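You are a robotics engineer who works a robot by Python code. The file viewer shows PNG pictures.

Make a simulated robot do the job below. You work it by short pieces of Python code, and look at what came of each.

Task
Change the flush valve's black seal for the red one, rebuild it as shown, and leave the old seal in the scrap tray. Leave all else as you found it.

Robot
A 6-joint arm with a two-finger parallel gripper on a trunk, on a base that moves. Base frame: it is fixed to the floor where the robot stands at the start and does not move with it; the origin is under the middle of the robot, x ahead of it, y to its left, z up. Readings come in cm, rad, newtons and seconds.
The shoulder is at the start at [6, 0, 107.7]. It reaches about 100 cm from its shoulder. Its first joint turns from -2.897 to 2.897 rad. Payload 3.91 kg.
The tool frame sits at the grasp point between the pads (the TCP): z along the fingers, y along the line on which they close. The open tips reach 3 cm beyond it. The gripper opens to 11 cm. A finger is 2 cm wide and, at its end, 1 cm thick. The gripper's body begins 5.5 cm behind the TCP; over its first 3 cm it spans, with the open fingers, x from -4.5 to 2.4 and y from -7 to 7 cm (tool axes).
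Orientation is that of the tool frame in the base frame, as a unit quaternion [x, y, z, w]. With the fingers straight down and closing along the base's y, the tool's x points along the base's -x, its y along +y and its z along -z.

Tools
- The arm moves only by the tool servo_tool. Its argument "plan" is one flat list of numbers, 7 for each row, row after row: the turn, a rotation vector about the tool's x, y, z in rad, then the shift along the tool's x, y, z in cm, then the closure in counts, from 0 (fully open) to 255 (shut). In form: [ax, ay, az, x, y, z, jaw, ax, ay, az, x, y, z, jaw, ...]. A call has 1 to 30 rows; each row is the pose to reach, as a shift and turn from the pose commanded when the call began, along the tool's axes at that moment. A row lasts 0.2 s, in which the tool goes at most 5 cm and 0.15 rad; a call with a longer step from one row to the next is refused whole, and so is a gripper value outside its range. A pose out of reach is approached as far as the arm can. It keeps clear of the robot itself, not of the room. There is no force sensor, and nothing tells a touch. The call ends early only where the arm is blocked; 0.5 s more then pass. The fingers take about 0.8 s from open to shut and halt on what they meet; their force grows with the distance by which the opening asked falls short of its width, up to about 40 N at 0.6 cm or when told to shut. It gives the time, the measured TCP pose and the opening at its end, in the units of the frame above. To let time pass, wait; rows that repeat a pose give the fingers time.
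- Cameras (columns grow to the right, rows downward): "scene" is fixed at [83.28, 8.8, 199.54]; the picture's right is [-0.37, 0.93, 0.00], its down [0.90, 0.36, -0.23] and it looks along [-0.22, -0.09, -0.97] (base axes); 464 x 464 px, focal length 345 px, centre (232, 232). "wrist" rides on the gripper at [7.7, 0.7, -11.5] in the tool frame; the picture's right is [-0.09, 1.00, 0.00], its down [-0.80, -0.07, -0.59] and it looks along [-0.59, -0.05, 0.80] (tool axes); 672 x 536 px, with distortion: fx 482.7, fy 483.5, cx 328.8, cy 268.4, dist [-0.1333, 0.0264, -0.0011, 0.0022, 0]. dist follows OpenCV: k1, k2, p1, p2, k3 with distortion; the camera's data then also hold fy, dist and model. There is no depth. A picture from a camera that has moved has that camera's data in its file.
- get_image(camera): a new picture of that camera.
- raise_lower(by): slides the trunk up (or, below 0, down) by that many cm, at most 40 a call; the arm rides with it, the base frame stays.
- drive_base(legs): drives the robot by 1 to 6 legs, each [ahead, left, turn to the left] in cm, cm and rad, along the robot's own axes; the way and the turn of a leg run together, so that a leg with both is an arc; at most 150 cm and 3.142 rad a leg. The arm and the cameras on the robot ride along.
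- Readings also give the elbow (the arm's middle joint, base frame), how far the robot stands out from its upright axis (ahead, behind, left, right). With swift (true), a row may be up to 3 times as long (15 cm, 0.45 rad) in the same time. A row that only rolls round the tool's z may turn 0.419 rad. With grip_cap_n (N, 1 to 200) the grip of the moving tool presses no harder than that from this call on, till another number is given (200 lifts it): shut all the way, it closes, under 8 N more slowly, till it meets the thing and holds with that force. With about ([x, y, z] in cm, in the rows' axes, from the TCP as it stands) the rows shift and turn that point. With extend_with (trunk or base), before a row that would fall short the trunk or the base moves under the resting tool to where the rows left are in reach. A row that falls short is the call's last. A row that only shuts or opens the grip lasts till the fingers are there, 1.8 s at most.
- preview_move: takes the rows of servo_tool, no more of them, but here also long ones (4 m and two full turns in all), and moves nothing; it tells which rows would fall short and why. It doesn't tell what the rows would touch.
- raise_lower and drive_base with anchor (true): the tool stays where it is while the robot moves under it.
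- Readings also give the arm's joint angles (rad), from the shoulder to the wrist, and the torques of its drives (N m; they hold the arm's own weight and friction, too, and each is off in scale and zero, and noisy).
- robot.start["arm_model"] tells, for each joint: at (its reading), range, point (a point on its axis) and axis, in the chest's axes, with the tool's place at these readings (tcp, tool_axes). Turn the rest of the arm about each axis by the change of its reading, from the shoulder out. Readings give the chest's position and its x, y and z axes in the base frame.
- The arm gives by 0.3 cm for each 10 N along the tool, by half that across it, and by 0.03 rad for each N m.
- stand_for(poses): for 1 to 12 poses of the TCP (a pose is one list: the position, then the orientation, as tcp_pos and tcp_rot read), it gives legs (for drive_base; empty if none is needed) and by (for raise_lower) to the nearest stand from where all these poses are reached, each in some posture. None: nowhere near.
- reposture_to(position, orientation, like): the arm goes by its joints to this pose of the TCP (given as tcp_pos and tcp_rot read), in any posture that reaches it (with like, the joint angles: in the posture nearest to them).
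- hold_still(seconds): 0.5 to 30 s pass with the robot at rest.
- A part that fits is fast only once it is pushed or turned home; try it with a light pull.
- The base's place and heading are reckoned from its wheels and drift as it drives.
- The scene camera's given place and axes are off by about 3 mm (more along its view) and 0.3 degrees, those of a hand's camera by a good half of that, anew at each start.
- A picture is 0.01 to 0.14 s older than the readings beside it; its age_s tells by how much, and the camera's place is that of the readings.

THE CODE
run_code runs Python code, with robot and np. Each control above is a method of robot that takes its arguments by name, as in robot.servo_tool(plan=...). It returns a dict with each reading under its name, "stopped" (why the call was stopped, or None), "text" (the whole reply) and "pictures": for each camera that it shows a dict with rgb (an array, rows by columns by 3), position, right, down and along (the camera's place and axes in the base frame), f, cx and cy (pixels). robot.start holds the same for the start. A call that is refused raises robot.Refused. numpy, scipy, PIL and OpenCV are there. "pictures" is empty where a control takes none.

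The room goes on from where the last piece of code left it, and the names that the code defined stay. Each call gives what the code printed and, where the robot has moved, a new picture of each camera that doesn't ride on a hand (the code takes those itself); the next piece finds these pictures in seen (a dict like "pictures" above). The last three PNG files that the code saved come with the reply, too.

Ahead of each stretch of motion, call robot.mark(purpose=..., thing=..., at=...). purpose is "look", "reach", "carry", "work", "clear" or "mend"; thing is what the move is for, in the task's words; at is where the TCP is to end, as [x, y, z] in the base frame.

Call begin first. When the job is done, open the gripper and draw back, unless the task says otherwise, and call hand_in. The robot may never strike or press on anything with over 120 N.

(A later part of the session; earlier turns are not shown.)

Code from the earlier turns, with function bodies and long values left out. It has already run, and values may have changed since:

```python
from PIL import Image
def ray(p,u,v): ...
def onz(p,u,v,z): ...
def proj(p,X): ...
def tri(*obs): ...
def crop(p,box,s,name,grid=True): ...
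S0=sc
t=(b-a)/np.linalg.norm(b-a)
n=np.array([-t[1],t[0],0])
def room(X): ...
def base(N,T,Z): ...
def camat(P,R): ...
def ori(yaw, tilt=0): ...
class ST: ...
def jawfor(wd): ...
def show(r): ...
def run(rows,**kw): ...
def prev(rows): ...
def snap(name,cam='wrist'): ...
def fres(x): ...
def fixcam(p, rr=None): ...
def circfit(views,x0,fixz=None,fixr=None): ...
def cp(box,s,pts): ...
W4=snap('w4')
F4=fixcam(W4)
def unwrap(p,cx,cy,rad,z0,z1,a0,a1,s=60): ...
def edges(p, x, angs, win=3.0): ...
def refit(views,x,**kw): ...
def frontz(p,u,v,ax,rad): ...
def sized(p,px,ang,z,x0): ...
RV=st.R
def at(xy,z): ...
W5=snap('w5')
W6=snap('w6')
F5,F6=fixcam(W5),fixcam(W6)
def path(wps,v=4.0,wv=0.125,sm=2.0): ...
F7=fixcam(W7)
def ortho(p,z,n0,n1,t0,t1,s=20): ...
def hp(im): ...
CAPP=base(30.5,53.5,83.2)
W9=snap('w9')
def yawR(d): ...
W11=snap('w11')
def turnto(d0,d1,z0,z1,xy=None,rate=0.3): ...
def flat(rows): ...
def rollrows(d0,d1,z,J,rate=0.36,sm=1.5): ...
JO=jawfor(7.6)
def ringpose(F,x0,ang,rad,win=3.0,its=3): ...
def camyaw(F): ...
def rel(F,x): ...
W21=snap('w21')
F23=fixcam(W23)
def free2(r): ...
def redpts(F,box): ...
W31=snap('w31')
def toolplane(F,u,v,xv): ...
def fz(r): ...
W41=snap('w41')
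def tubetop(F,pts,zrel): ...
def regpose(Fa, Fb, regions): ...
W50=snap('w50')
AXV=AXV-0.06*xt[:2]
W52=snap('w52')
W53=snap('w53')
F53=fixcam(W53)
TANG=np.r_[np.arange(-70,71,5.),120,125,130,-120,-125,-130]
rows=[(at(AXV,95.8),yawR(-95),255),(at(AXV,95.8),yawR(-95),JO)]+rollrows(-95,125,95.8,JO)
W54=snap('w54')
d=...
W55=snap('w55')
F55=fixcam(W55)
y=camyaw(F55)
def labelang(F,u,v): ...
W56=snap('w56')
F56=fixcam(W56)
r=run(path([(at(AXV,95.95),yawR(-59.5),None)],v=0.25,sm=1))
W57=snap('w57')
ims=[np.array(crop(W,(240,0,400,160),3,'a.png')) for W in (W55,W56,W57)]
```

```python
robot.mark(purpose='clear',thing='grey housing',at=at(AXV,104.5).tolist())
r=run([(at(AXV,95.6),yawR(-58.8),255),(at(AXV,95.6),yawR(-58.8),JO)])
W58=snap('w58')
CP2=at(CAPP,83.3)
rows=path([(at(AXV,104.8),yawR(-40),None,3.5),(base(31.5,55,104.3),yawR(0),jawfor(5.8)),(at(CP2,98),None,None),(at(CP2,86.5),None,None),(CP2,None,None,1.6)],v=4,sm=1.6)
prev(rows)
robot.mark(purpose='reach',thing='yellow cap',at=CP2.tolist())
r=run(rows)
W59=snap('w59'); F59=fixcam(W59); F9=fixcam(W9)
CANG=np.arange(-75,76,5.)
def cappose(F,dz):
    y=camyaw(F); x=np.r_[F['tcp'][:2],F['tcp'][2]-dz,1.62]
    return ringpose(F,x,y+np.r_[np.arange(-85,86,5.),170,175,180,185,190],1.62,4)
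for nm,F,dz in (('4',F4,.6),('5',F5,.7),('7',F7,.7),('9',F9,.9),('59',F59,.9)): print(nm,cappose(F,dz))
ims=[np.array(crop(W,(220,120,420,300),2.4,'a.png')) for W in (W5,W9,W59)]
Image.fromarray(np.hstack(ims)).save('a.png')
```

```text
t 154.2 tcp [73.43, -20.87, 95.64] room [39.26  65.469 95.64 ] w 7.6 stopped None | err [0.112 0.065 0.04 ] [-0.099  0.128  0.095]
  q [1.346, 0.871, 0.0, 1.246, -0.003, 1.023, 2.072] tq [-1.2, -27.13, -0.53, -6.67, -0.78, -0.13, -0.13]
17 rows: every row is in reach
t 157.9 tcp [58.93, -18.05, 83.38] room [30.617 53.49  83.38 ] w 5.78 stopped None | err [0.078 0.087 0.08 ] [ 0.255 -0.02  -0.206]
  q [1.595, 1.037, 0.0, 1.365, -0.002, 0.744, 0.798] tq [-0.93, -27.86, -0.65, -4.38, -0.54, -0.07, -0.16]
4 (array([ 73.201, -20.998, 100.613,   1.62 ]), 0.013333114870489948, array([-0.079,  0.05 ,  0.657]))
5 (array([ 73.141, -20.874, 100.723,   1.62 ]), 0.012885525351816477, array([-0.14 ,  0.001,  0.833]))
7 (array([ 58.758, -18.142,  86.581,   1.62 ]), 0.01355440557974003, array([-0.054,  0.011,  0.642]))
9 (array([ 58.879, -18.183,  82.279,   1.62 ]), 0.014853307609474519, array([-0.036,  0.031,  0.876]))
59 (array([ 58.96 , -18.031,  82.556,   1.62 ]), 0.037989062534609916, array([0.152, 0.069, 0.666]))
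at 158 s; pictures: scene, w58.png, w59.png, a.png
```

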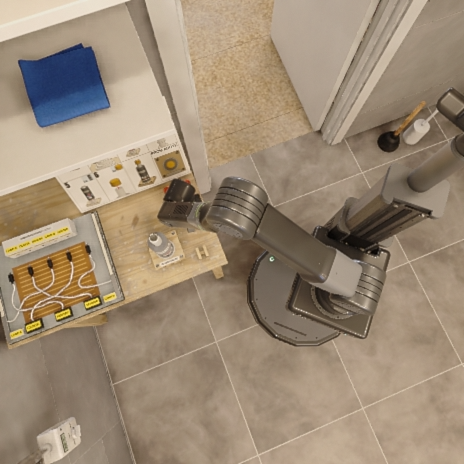

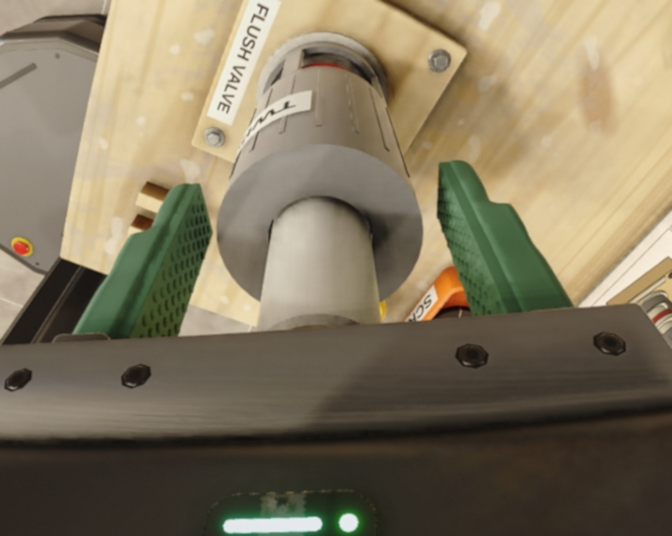

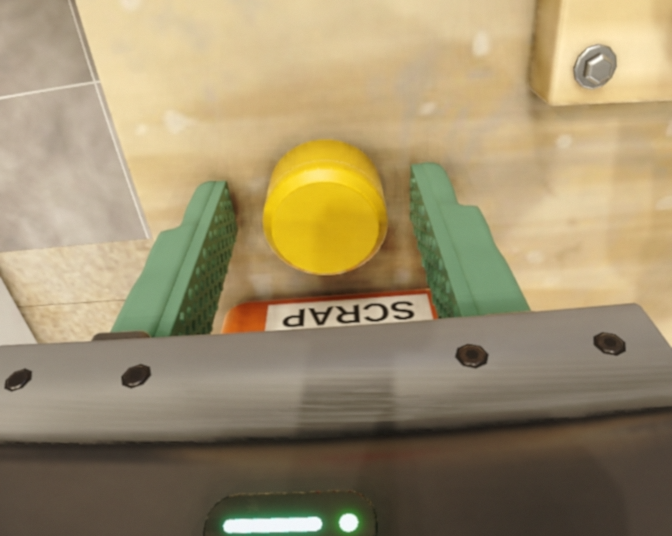

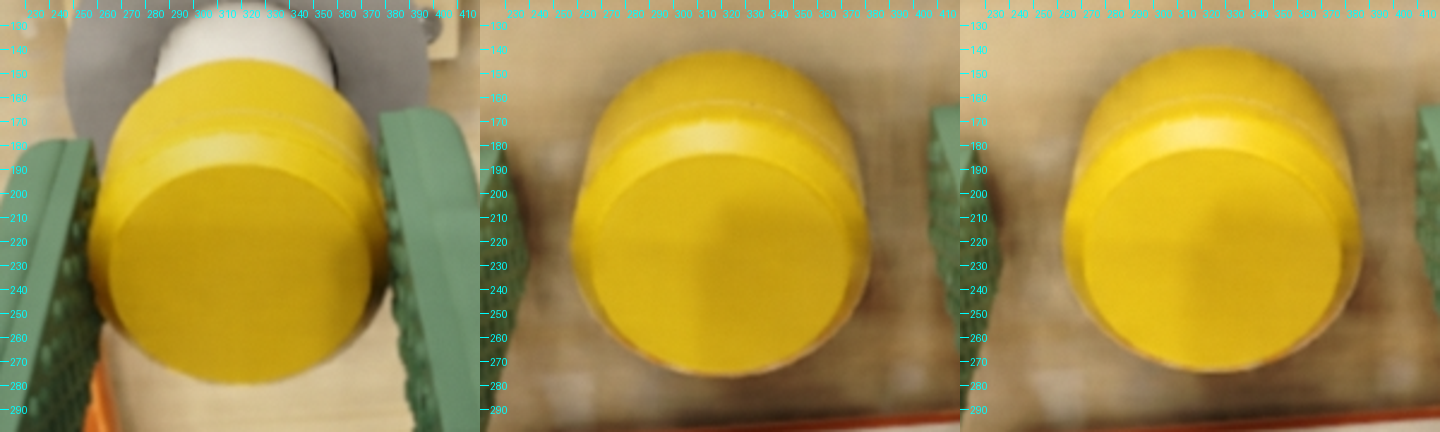

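```python
CP2=at(CP2+0.11*t,83.2)
r=run([(CP2,RV,jawfor(5.0)),(CP2,RV,255)])
W60=snap('w60'); F60=fixcam(W60); print(cappose(F60,.85))
AXC=base(39.12,65.42,0)[:2]
robot.mark(purpose='carry',thing='yellow cap',at=at(AXC,101.5).tolist())
rows=path([(at(CP2,98),None,None),(base(31.8,55.3,105.5),None,None),(at(AXC,106.3),None,None,3.2),(at(AXC,105.6),None,None,0.8)],v=4,sm=1.6)
r=run(rows)
W61=snap('w61'); F61=fixcam(W61); y=camyaw(F61)
print('cap',cappose(F61,.85))
for nm,F,zc in (('6',F6,104.6),('61',F61,105.6)):
    x0=np.r_[F['tcp'][:2],95.2,2.97]
    for it in range(3): x0,e=circfit([(F,edges(F,x0,y+np.arange(-110,111,5.),4 if it==0 else 2))],x0,fixr=2.97)
    print(nm,'housing',x0,e,rel(F,x0))
ims=[np.array(crop(W,(240,40,400,290),4,'a.png')) for W in (W6,W61)]
Image.fromarray(np.hstack(ims)).save('a.png')
```

```text
t 158.9 tcp [58.99, -18.22, 83.17] room [30.544 53.655 83.17 ] w 3.71 stopped None | err [ 0.063 -0.003 -0.03 ] [-0.129  0.319  0.411]
  q [1.592, 1.038, 0.0, 1.367, -0.007, 0.733, 0.798] tq [-0.91, -27.69, -0.48, -4.55, -0.61, -0.06, -0.1]
(array([ 58.849, -18.254,  82.336,   1.62 ]), 0.014744933880219867, array([0.006, 0.017, 0.752]))
t 161.9 tcp [73.48, -20.98, 105.6] room [ 39.221  65.584 105.6  ] w 3.71 stopped None | err [ 0.185 -0.05   0.   ] [-0.129  0.319  0.411]
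  q [1.344, 0.744, 0.0, 1.162, -0.007, 1.232, 1.044] tq [-0.66, -25.93, -0.48, -7.55, -0.8, -0.14, -0.21]
cap (array([ 73.245, -20.871, 104.533,   1.62 ]), 0.01328608719071692, array([-0.065,  0.009,  0.914]))
6 housing [ 73.363 -20.851  95.397   2.97 ] 0.03229022407213262 [ 0.081 -0.004  9.168]
61 housing [ 73.273 -20.721  95.3     2.97 ] 0.02896710506339825 [ 0.089 -0.052 10.147]
at 162 s; pictures: scene, w60.png, w61.png, a.png
```

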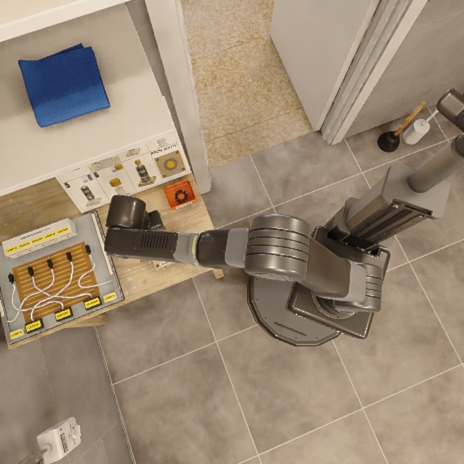

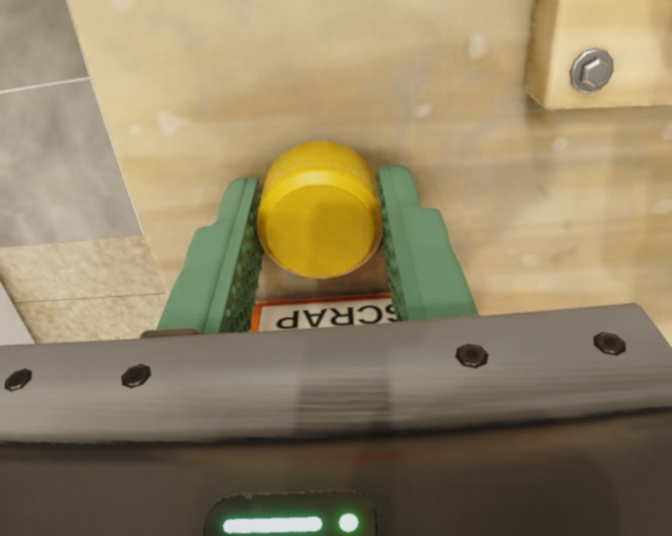

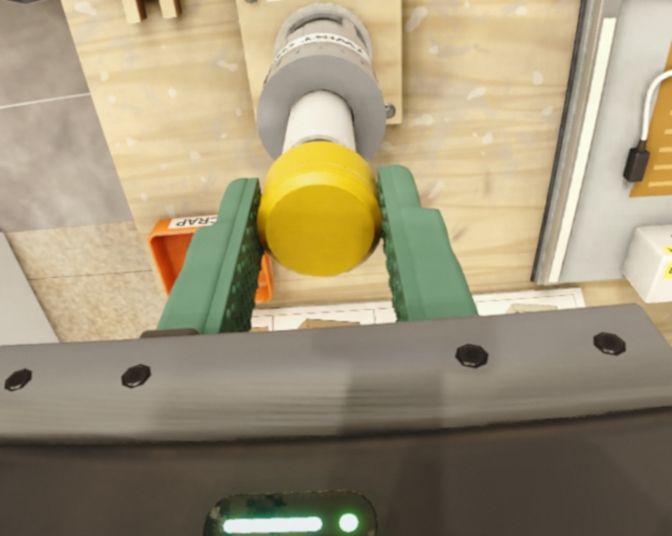

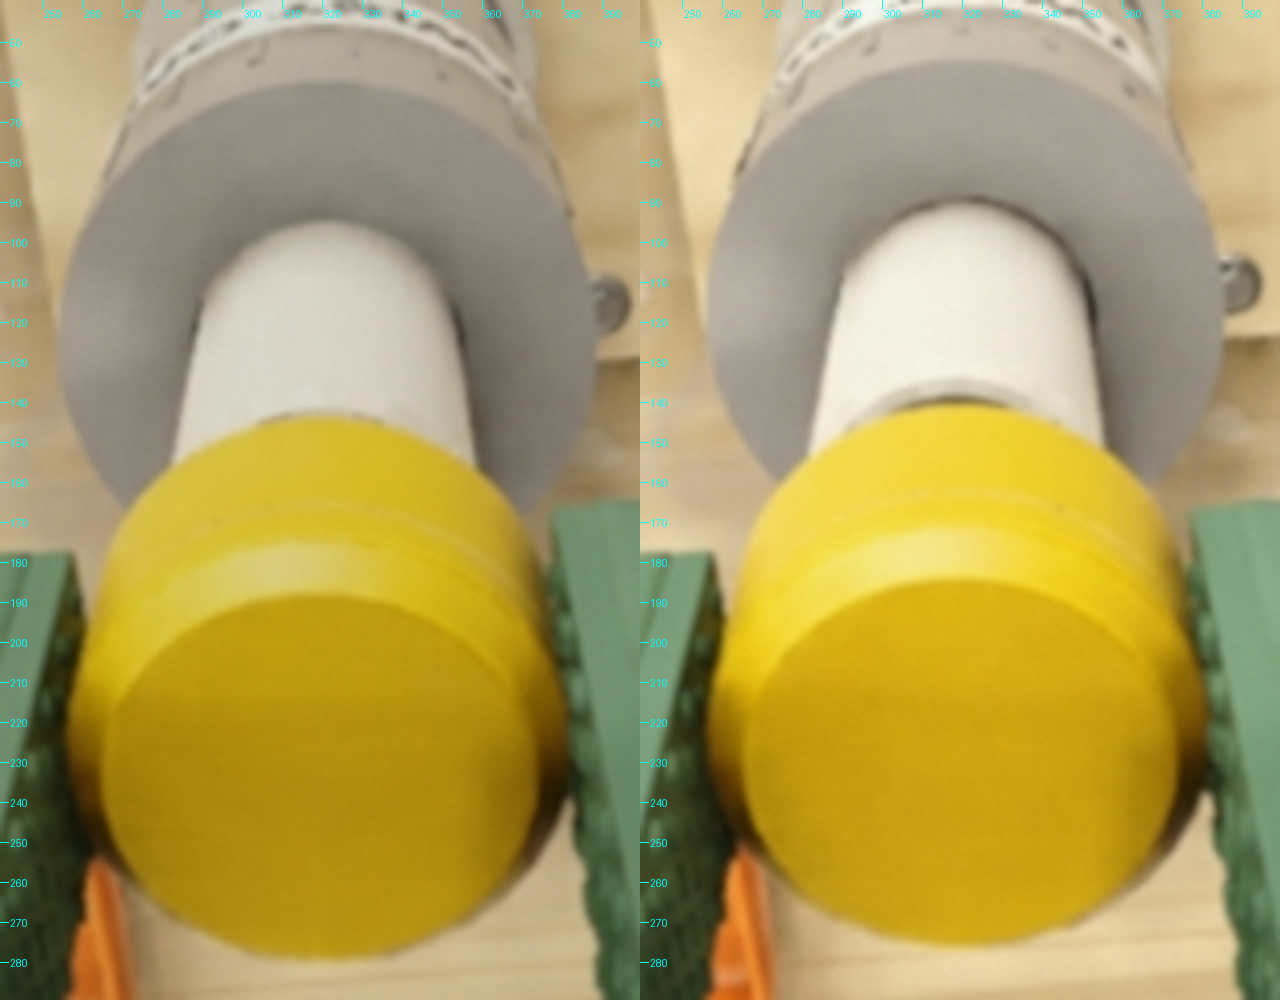

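```python
AXC=AXC-0.07*t[:2]-0.03*n[:2]
r=run(path([(at(AXC,104),None,None,0.9),(at(AXC,102.5),None,None,0.5)],sm=1.2)); print('push N',fz(r))
W62=snap('w62')
if fz(r)<10:
    robot.mark(purpose='work',thing='yellow cap',at=at(AXC,100.6).tolist())
    r=run(path([(at(AXC,100.6),None,None,0.4)],sm=1.2)); print('push N',fz(r))
W63=snap('w63'); F63=fixcam(W63)
def caph(F):
    y=camyaw(F); x0=np.r_[F['tcp'][:2],95.25,2.97]
    for it in range(3): x0,e=circfit([(F,edges(F,x0,y+np.arange(-100,101,5.),5 if it==0 else 2))],x0,fixr=2.97)
    cpz=cappose(F,.8); return 'housing',rel(F,x0),'cap',cpz[2],'cap above housing',cpz[0][2]-x0[2]
for nm,F in (('4',F4),('5',F5),('63',F63)): print(nm,caph(F))
ims=[np.array(crop(W,(240,60,400,290),3,'a.png')) for W in (W4,W5,W63)]
Image.fromarray(np.hstack(ims)).save('a.png')
```

```text
t 163.3 tcp [73.37, -20.91, 102.51] room [ 39.188  65.457 102.51 ] w 3.71 stopped None | err [ 0.145 -0.011  0.01 ] [-0.129  0.319  0.411]
  q [1.344, 0.775, 0.0, 1.199, -0.007, 1.162, 1.042] tq [-0.98, -26.1, -0.65, -7.26, -0.9, -0.1, -0.1]
push N -0.24690416428835715
t 164.7 tcp [73.37, -20.95, 101.58] room [ 39.161  65.486 101.58 ] w 3.71 stopped None | err [ 0.145 -0.051  0.98 ] [-0.362 -0.023  0.411]
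  q [1.347, 0.792, 0.0, 1.201, -0.003, 1.141, 1.037] tq [0.02, -11.95, -0.68, -1.65, 0.02, -0.29, -0.18]
push N 24.62476018439689
4 ('housing', array([0.107, 0.051, 5.947]), 'cap', array([-0.08,  0.05,  0.66]), 'cap above housing', np.float64(5.287176022295114))
5 ('housing', array([0.053, 0.056, 6.303]), 'cap', array([-0.141,  0.   ,  0.836]), 'cap above housing', np.float64(5.467290055770363))
63 ('housing', array([0.19 , 0.046, 6.207]), 'cap', array([-0.1  , -0.   ,  0.963]), 'cap above housing', np.float64(5.244386578532939))
at 165 s; pictures: scene, w62.png, w63.png, a.png
```

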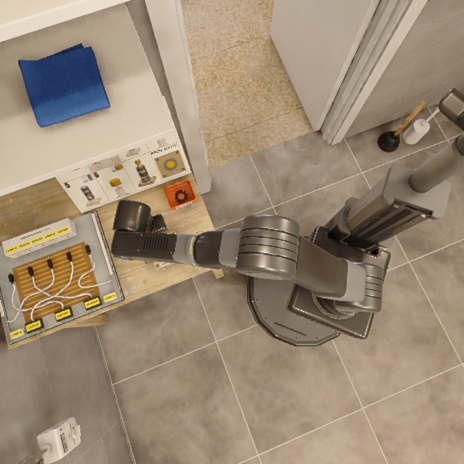

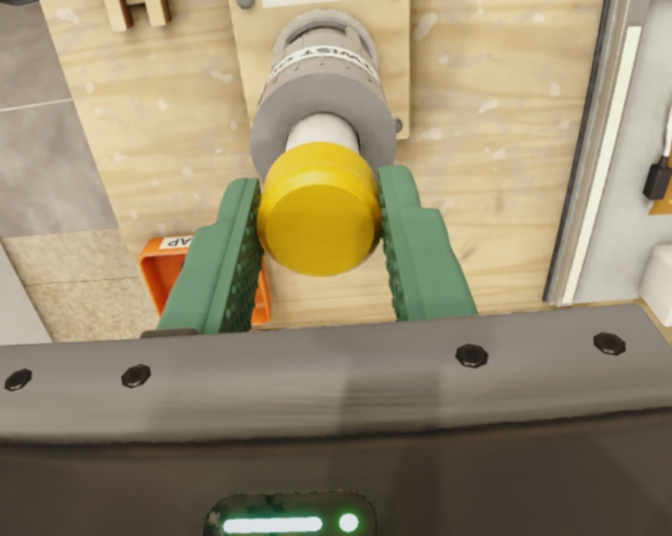

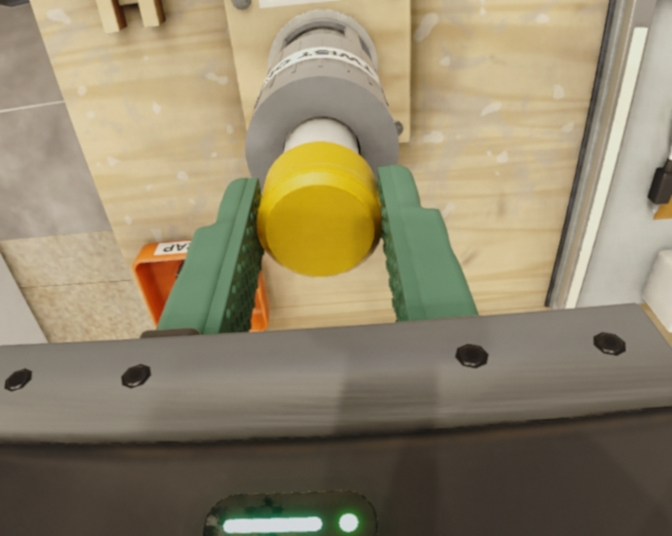

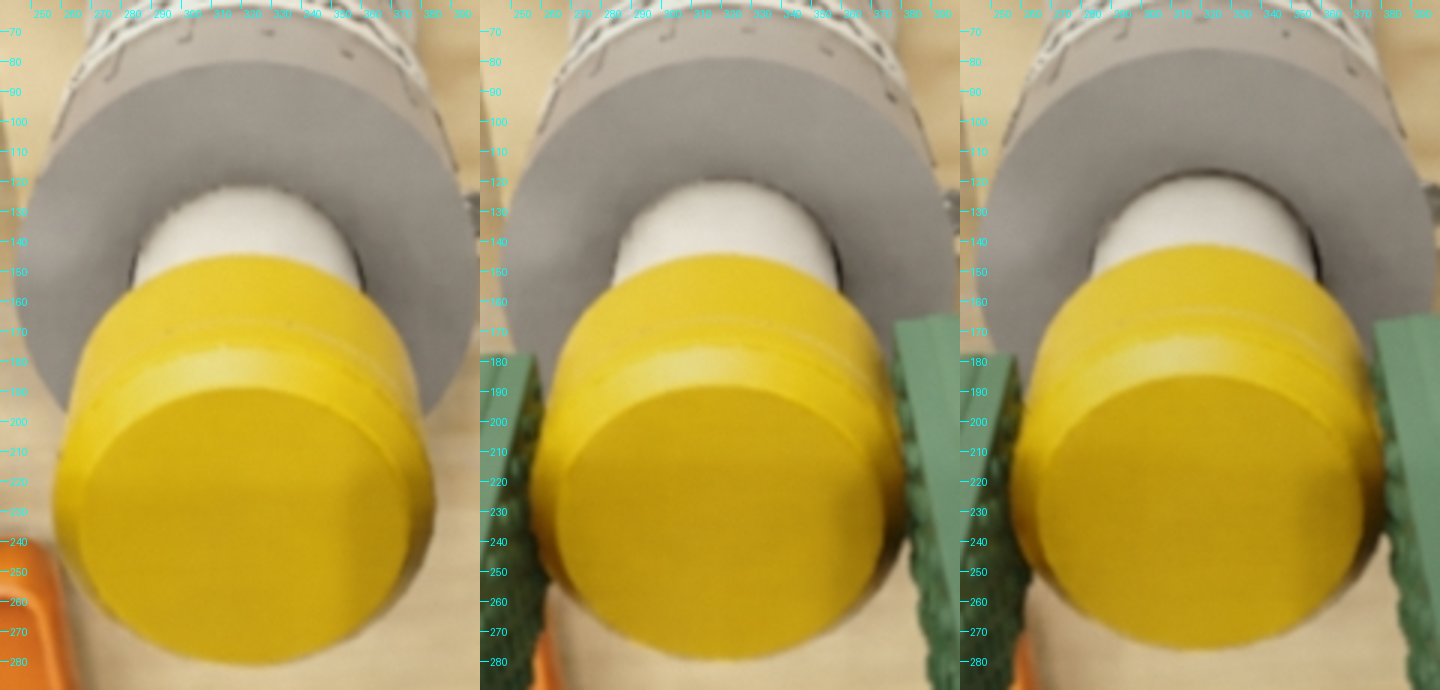

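```python
ft=cp((220,0),3.4,[(153,520),(565,505),(360,335),(200,400),(520,392),(205,648),(512,650)])
for z in (91.5,92,92.5,93):
    x,e=circfit([(F23,ft)],[73.1,-20.8,z,2.3],fixz=z); print(x,round(e,3),rel(F23,x))
# float on the table, seen from the side
F41=fixcam(W41)
crop(W31,(470,200,640,320),6,'a.png')
F21=fixcam(W21)
crop(W50,(250,180,390,300),7,'b.png')
```

```text
[ 73.245 -20.935  91.5     2.451] 0.031 [-0.303  0.139  7.046]
[ 73.104 -20.771  92.      2.384] 0.03 [-0.087  0.161  6.546]
[ 72.963 -20.607  92.5     2.317] 0.03 [0.129 0.182 6.046]
[ 72.821 -20.442  93.      2.25 ] 0.029 [0.345 0.203 5.546]
at 165 s; pictures: a.png, b.png
```

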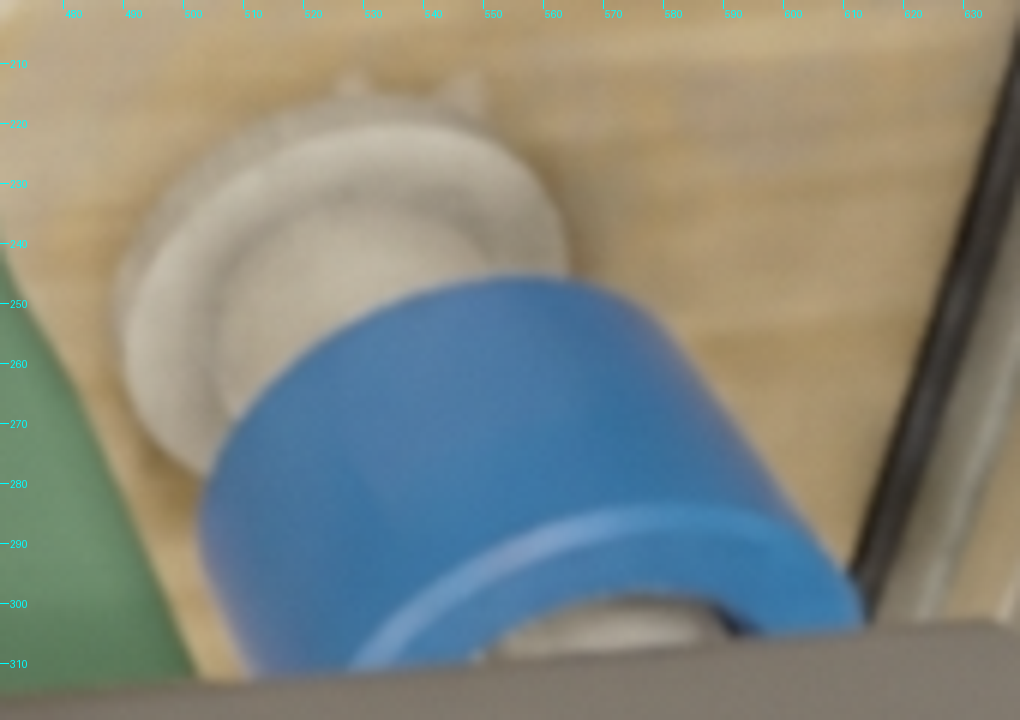

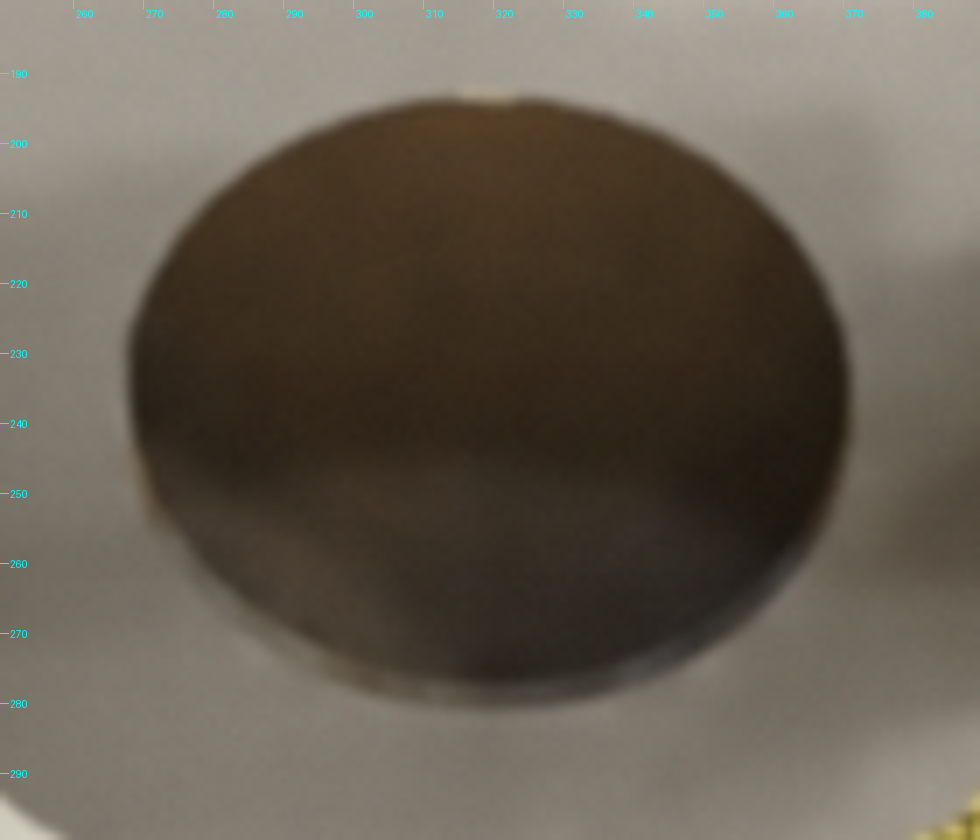

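```python
robot.mark(purpose='work',thing='yellow cap',at=at(AXC,101.8).tolist())
r=run(path([(at(AXC,101.8),None,None,0.5)],sm=1)); print('push N',fz(r))
W64=snap('w64'); print(caph(fixcam(W64)))
```

```text
t 166.0 tcp [73.29, -20.94, 101.87] room [ 39.11   65.424 101.87 ] w 3.71 stopped None | err [ 0.065 -0.041  0.07 ] [-0.255  0.02   0.305]
  q [1.347, 0.784, 0.0, 1.206, -0.003, 1.145, 1.038] tq [-0.9, -25.75, -0.34, -7.73, -1.11, 0.19, -0.13]
push N 0.5795640089365077
('housing', array([0.161, 0.084, 6.448]), 'cap', array([-0.103,  0.001,  0.961]), 'cap above housing', np.float64(5.487415858986182))
at 166 s; pictures: scene, w64.png
```

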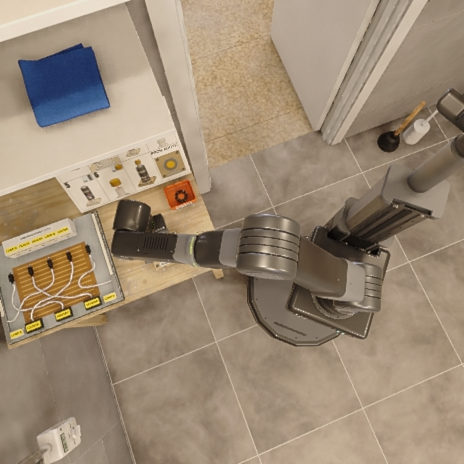

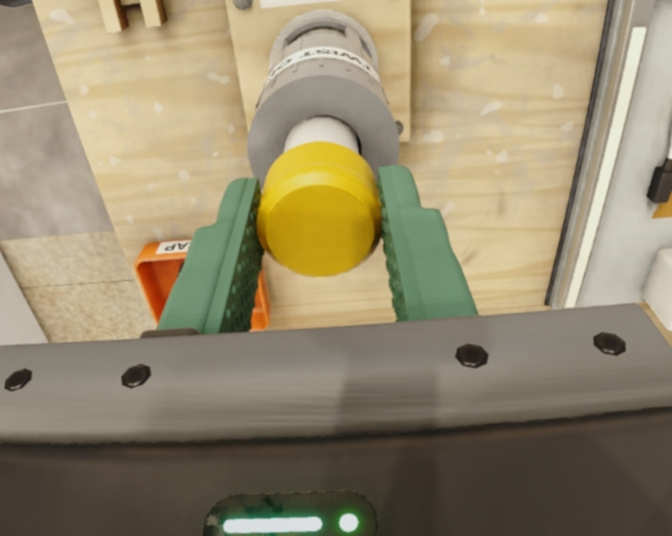

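```python
robot.mark(purpose='work',thing='yellow cap',at=at(AXC,104.5).tolist())
for z in (103.7,103.9,104.1,104.3,104.5,104.7,104.9):
    r=run(path([(at(AXC,z),None,None,0.6)],sm=1 if z<103.8 else 0.3)); print(z,'push N',fz(r))
    if fz(r)<-3.5: break
W65=snap('w65'); print(caph(fixcam(W65)))
ims=[np.array(crop(W,(250,0,390,200),4.5,'a.png')) for W in (W6,W65)]
Image.fromarray(np.hstack(ims)).save('a.png')
```

```text
t 167.3 tcp [73.33, -20.95, 103.65] room [ 39.132  65.459 103.65 ] w 3.71 stopped None | err [ 0.105 -0.051 -0.05 ] [-0.341  0.233  0.305]
  q [1.347, 0.763, 0.0, 1.187, -0.005, 1.187, 1.038] tq [0.01, -26.16, -0.42, -7.8, -0.99, 0.14, -0.14]
103.7 push N -0.6440357115668579
t 167.8 tcp [73.3, -20.94, 103.84] room [ 39.117  65.431 103.84 ] w 3.71 stopped None | err [ 0.075 -0.041 -0.06 ] [-0.341  0.233  0.305]
  q [1.346, 0.761, 0.0, 1.185, -0.005, 1.192, 1.04] tq [-1.18, -25.7, -0.27, -7.68, -1.0, 0.1, -0.11]
103.9 push N 0.09900719766939771
t 168.3 tcp [73.37, -20.85, 104.21] room [ 39.229  65.414 104.21 ] w 3.71 stopped None | err [0.145 0.049 0.11 ] [-0.341  0.233  0.305]
  q [1.347, 0.757, 0.0, 1.182, -0.005, 1.197, 1.038] tq [-0.41, -26.37, -0.69, -7.85, -0.91, 0.0, -0.2]
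104.1 push N -1.1617652150154074
t 168.8 tcp [73.42, -20.93, 104.32] room [ 39.211  65.506 104.32 ] w 3.71 stopped None | err [ 0.195 -0.031  0.02 ] [-0.298  0.127  0.305]
  q [1.347, 0.756, 0.0, 1.178, -0.003, 1.201, 1.038] tq [-0.34, -25.66, -0.06, -7.67, -1.01, -0.03, -0.18]
104.3 push N 0.05039590326029914
t 169.3 tcp [73.45, -20.88, 104.32] room [ 39.267  65.49  104.32 ] w 3.71 stopped None | err [ 0.225  0.019 -0.18 ] [-0.341  0.233  0.305]
  q [1.346, 0.752, 0.0, 1.183, -0.005, 1.197, 1.04] tq [-1.24, -28.8, -0.69, -8.74, -1.14, 0.37, -0.12]
104.5 push N -5.506124865269648
('housing', array([0.219, 0.062, 8.794]), 'cap', array([-0.093,  0.005,  0.949]), 'cap above housing', np.float64(7.847169397081657))
at 169 s; pictures: scene, w65.png, a.png
```

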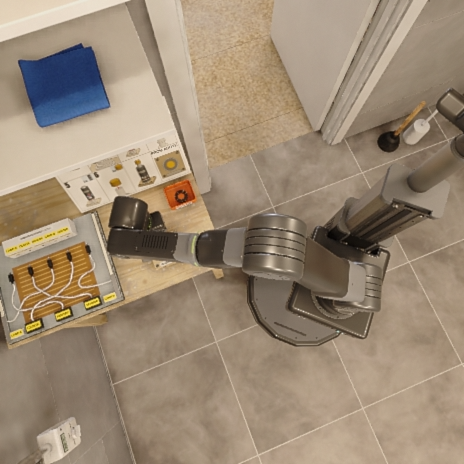

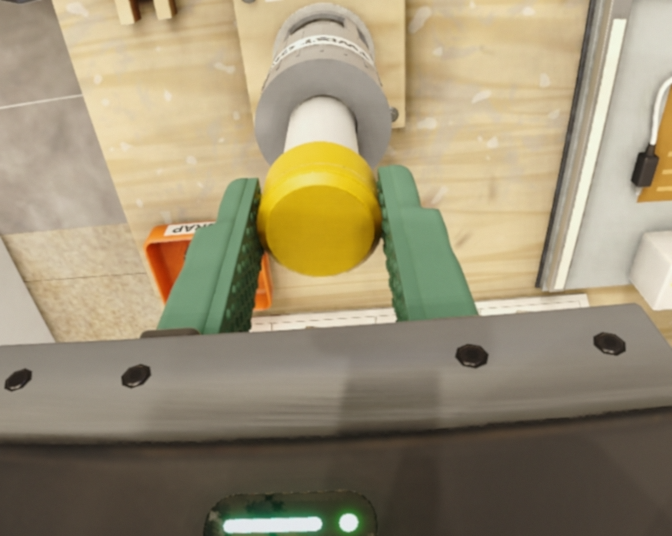

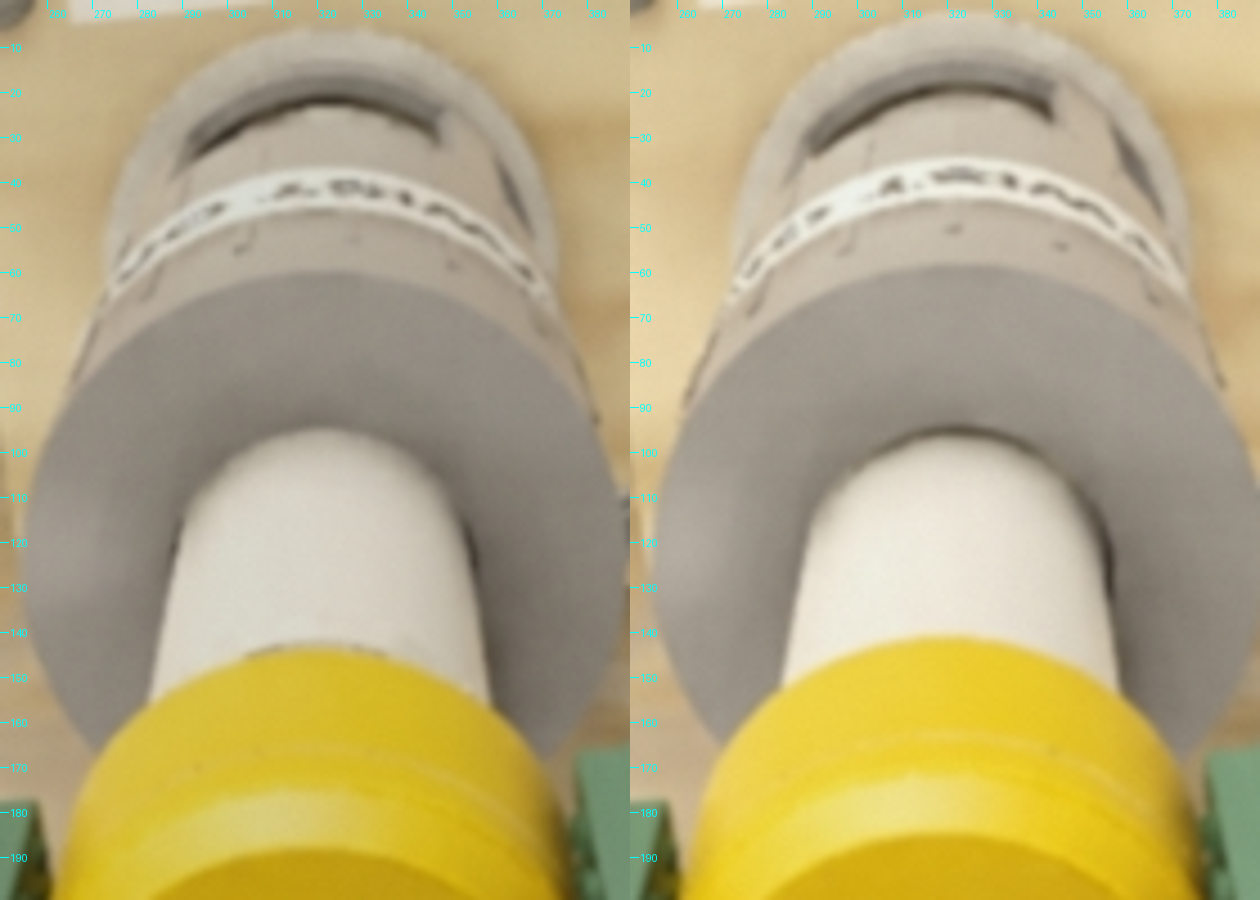

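```python
robot.mark(purpose='work',thing='yellow cap',at=at(AXC,101.1).tolist())
r=run(path([(at(AXC,102.2),None,None,0.9),(at(AXC,101.0),None,None,0.5)],sm=1.2)); print('push N',fz(r))
W66=snap('w66'); print(caph(fixcam(W66)))
robot.mark(purpose='clear',thing='yellow cap',at=at(AXC,108).tolist())
r=run([(at(AXC,101.45),RV,255),(at(AXC,101.45),RV,jawfor(6.0))])
W67=snap('w67'); print(caph(fixcam(W67)),caph(F4))
END=base(56,47,112)
rows=path([(at(AXC,107),None,jawfor(8),3),(END,ori(44+15,18),0)],v=4,sm=1.8)
cc=camat(END,ori(44+15,18)); print(proj(cc,[at(AXC,82),at(AXC,101),base(22.4,53.9,80.5),base(44.6,53.8,81)]))
prev(rows)
```

```text
t 170.8 tcp [73.37, -20.83, 101.64] room [ 39.243  65.399 101.64 ] w 3.71 stopped None | err [0.145 0.069 0.64 ] [-0.341  0.233  0.305]
  q [1.346, 0.789, 0.0, 1.206, -0.005, 1.14, 1.04] tq [-1.18, -17.36, -0.5, -3.45, -0.11, -0.18, -0.13]
push N 15.186770724186628
('housing', array([0.14 , 0.077, 6.193]), 'cap', array([-0.093,  0.005,  0.948]), 'cap above housing', np.float64(5.245479912348969))
t 171.7 tcp [73.32, -20.9, 101.26] room [ 39.159  65.416 101.26 ] w 5.99 stopped None | err [ 0.095 -0.001 -0.19 ] [-0.043  0.106  0.05 ]
  q [1.347, 0.791, 0.0, 1.206, 0.0, 1.141, 1.042] tq [-1.01, -26.32, -0.38, -7.42, -0.73, -0.1, -0.15]
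('housing', array([0.107, 0.052, 6.038]), 'cap', array([-0.064, -0.008,  0.74 ]), 'cap above housing', np.float64(5.296797013640543)) ('housing', array([0.107, 0.051, 5.947]), 'cap', array([-0.08,  0.05,  0.66]), 'cap above housing', np.float64(5.287176022295114))
[[466.022 132.777]
 [513.872 291.148]
 [323.759 217.207]
 [369.011  58.674]]
11 rows: every row is in reach
at 172 s; pictures: scene, w66.png, w67.png
```

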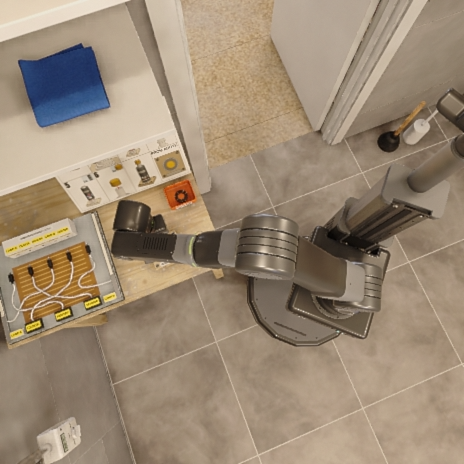

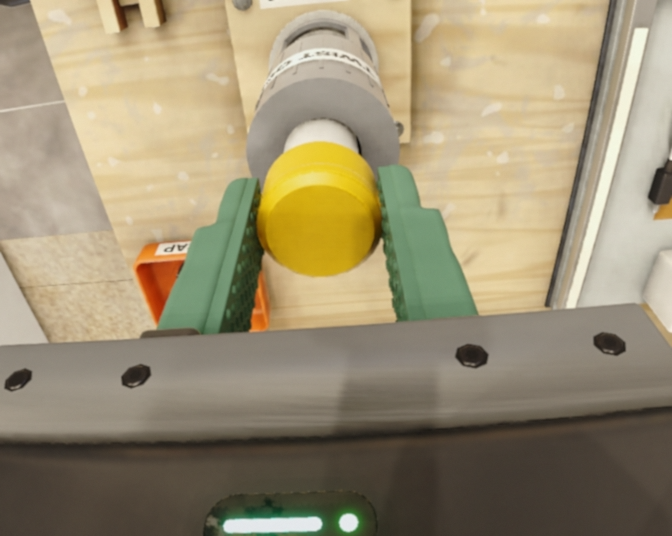

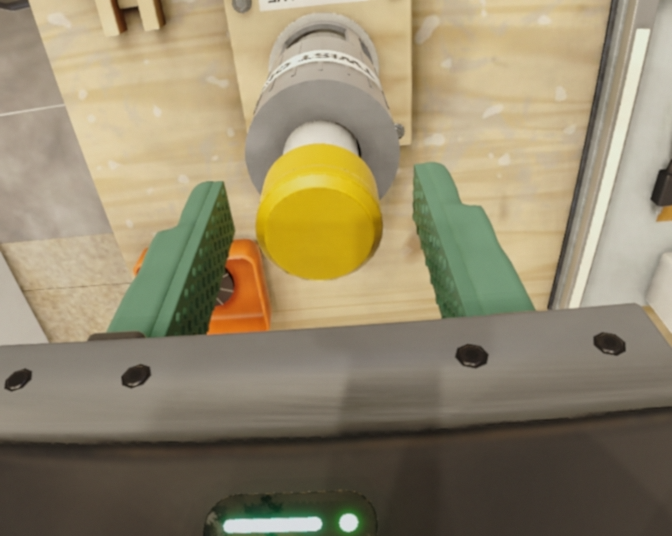

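```python
END=base(57,54,110); RE=ori(44+22,0)
cc=camat(END,RE); print(proj(cc,[at(AXC,82),at(AXC,101),base(22.4,53.9,80.5),base(44.6,53.8,81)]))
robot.mark(purpose='clear',thing='flush valve',at=END.tolist())
r=run(path([(at(AXC,107.5),None,jawfor(8),3),(END,RE,0)],v=4,sm=1.8))
W68=snap('w68')
Image.fromarray(W68['rgb']).crop((120,20,560,340)).rotate(180).resize((1320,960),Image.LANCZOS).save('a.png')
S9=robot.get_image(camera='scene')['pictures']['scene']
a=crop(S0,(0,100,250,360),2.8,'b.png',False); b=crop(S9,(0,100,250,360),2.8,'b.png',False)
Image.fromarray(np.hstack([np.array(a),np.array(b)])).save('b.png')
```

```text
[[380.744 260.098]
 [403.726 418.084]
 [238.449 337.261]
 [284.622 175.944]]
t 174.3 tcp [78.55, -0.43, 109.99] room [ 56.981  54.069 109.99 ] w 10.89 stopped None | err [ 0.033 -0.063 -0.01 ] [ 0.158 -0.034  0.173]
  q [1.096, 0.311, 0.0, 1.693, 0.002, 1.14, 0.908] tq [-0.57, -13.62, -0.51, -7.59, -0.74, 0.05, -0.16]
at 174 s; pictures: scene, w68.png, a.png, b.png
```

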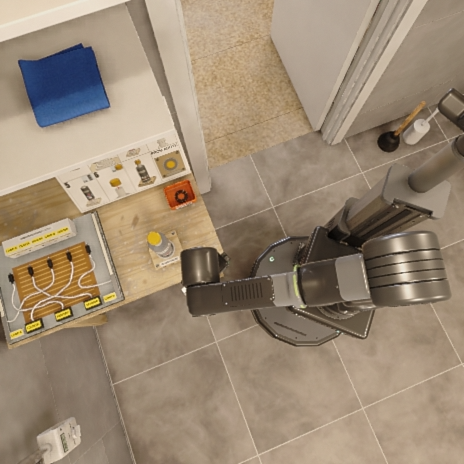

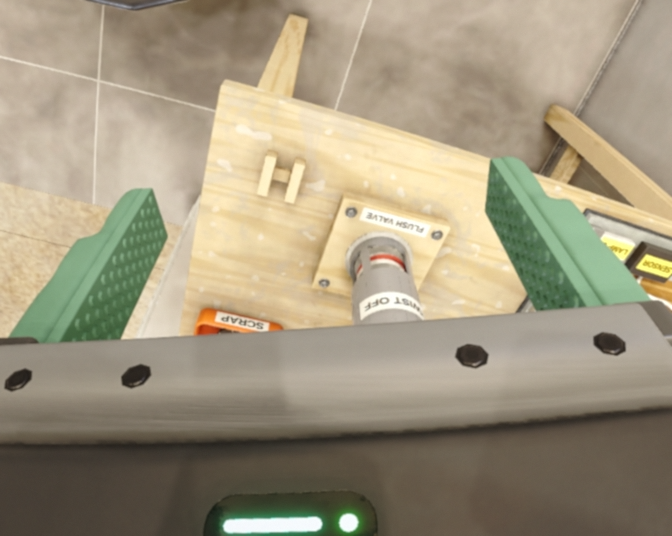

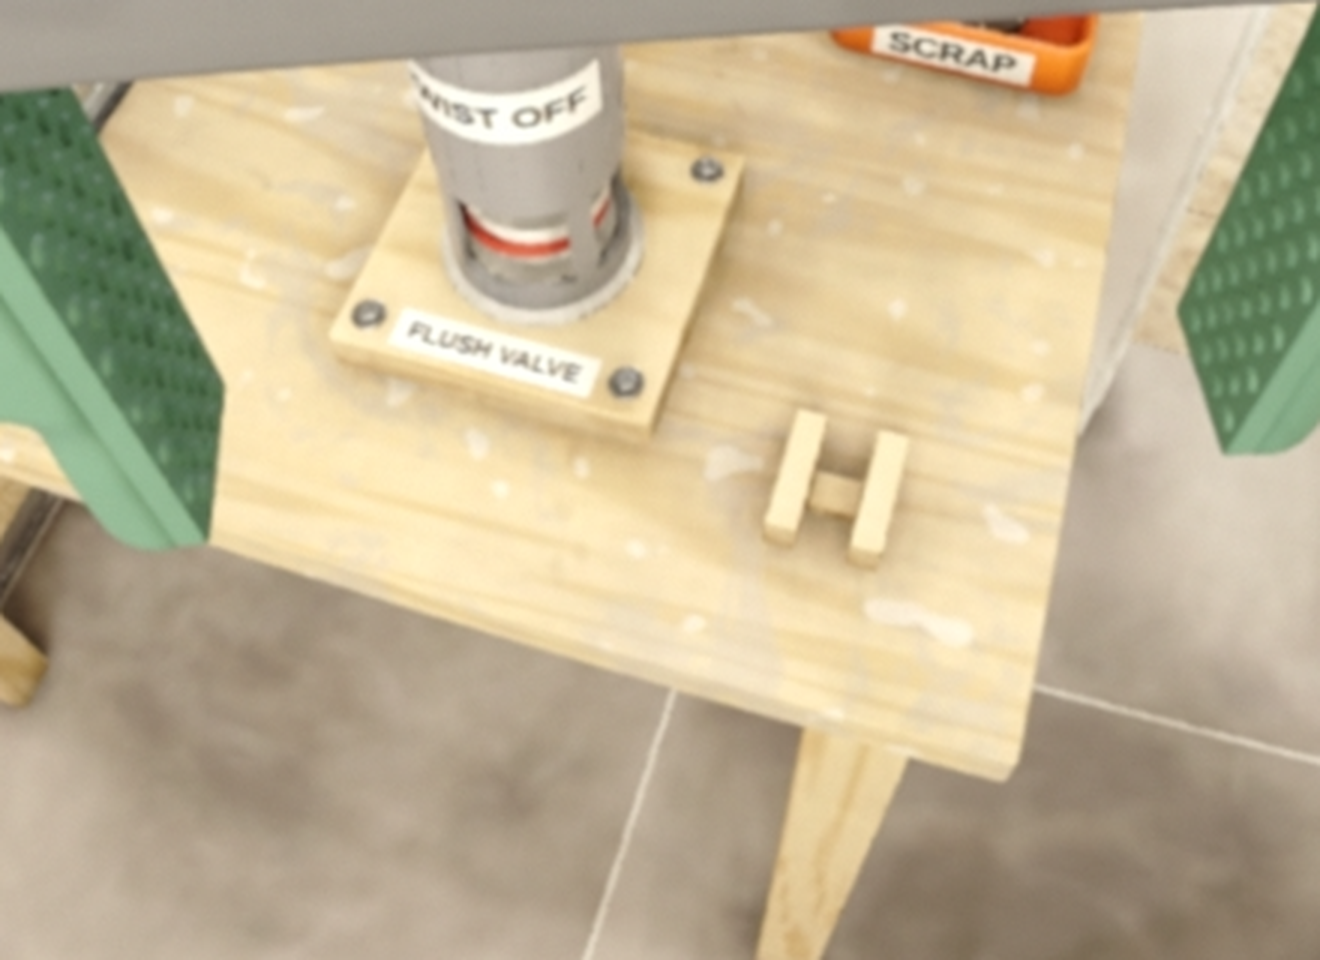

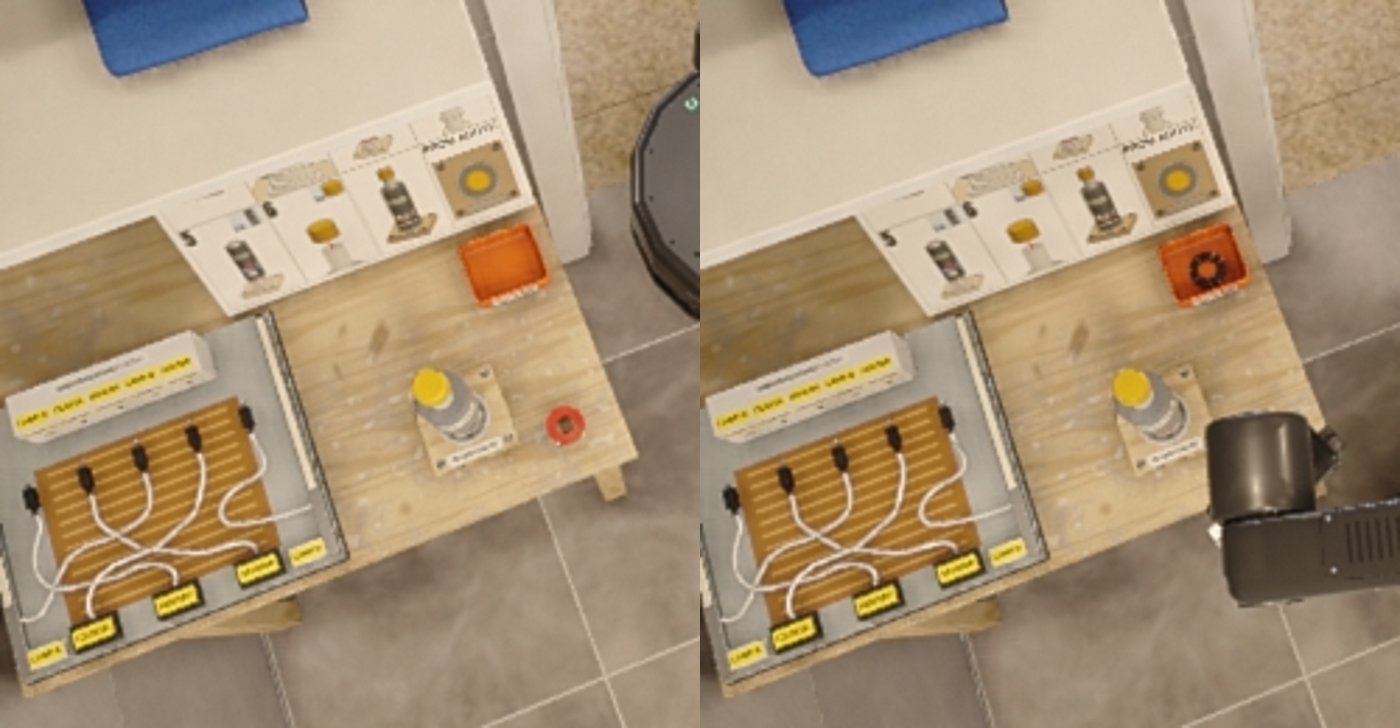

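Request:
hand_in()

```text
Handed in.
```

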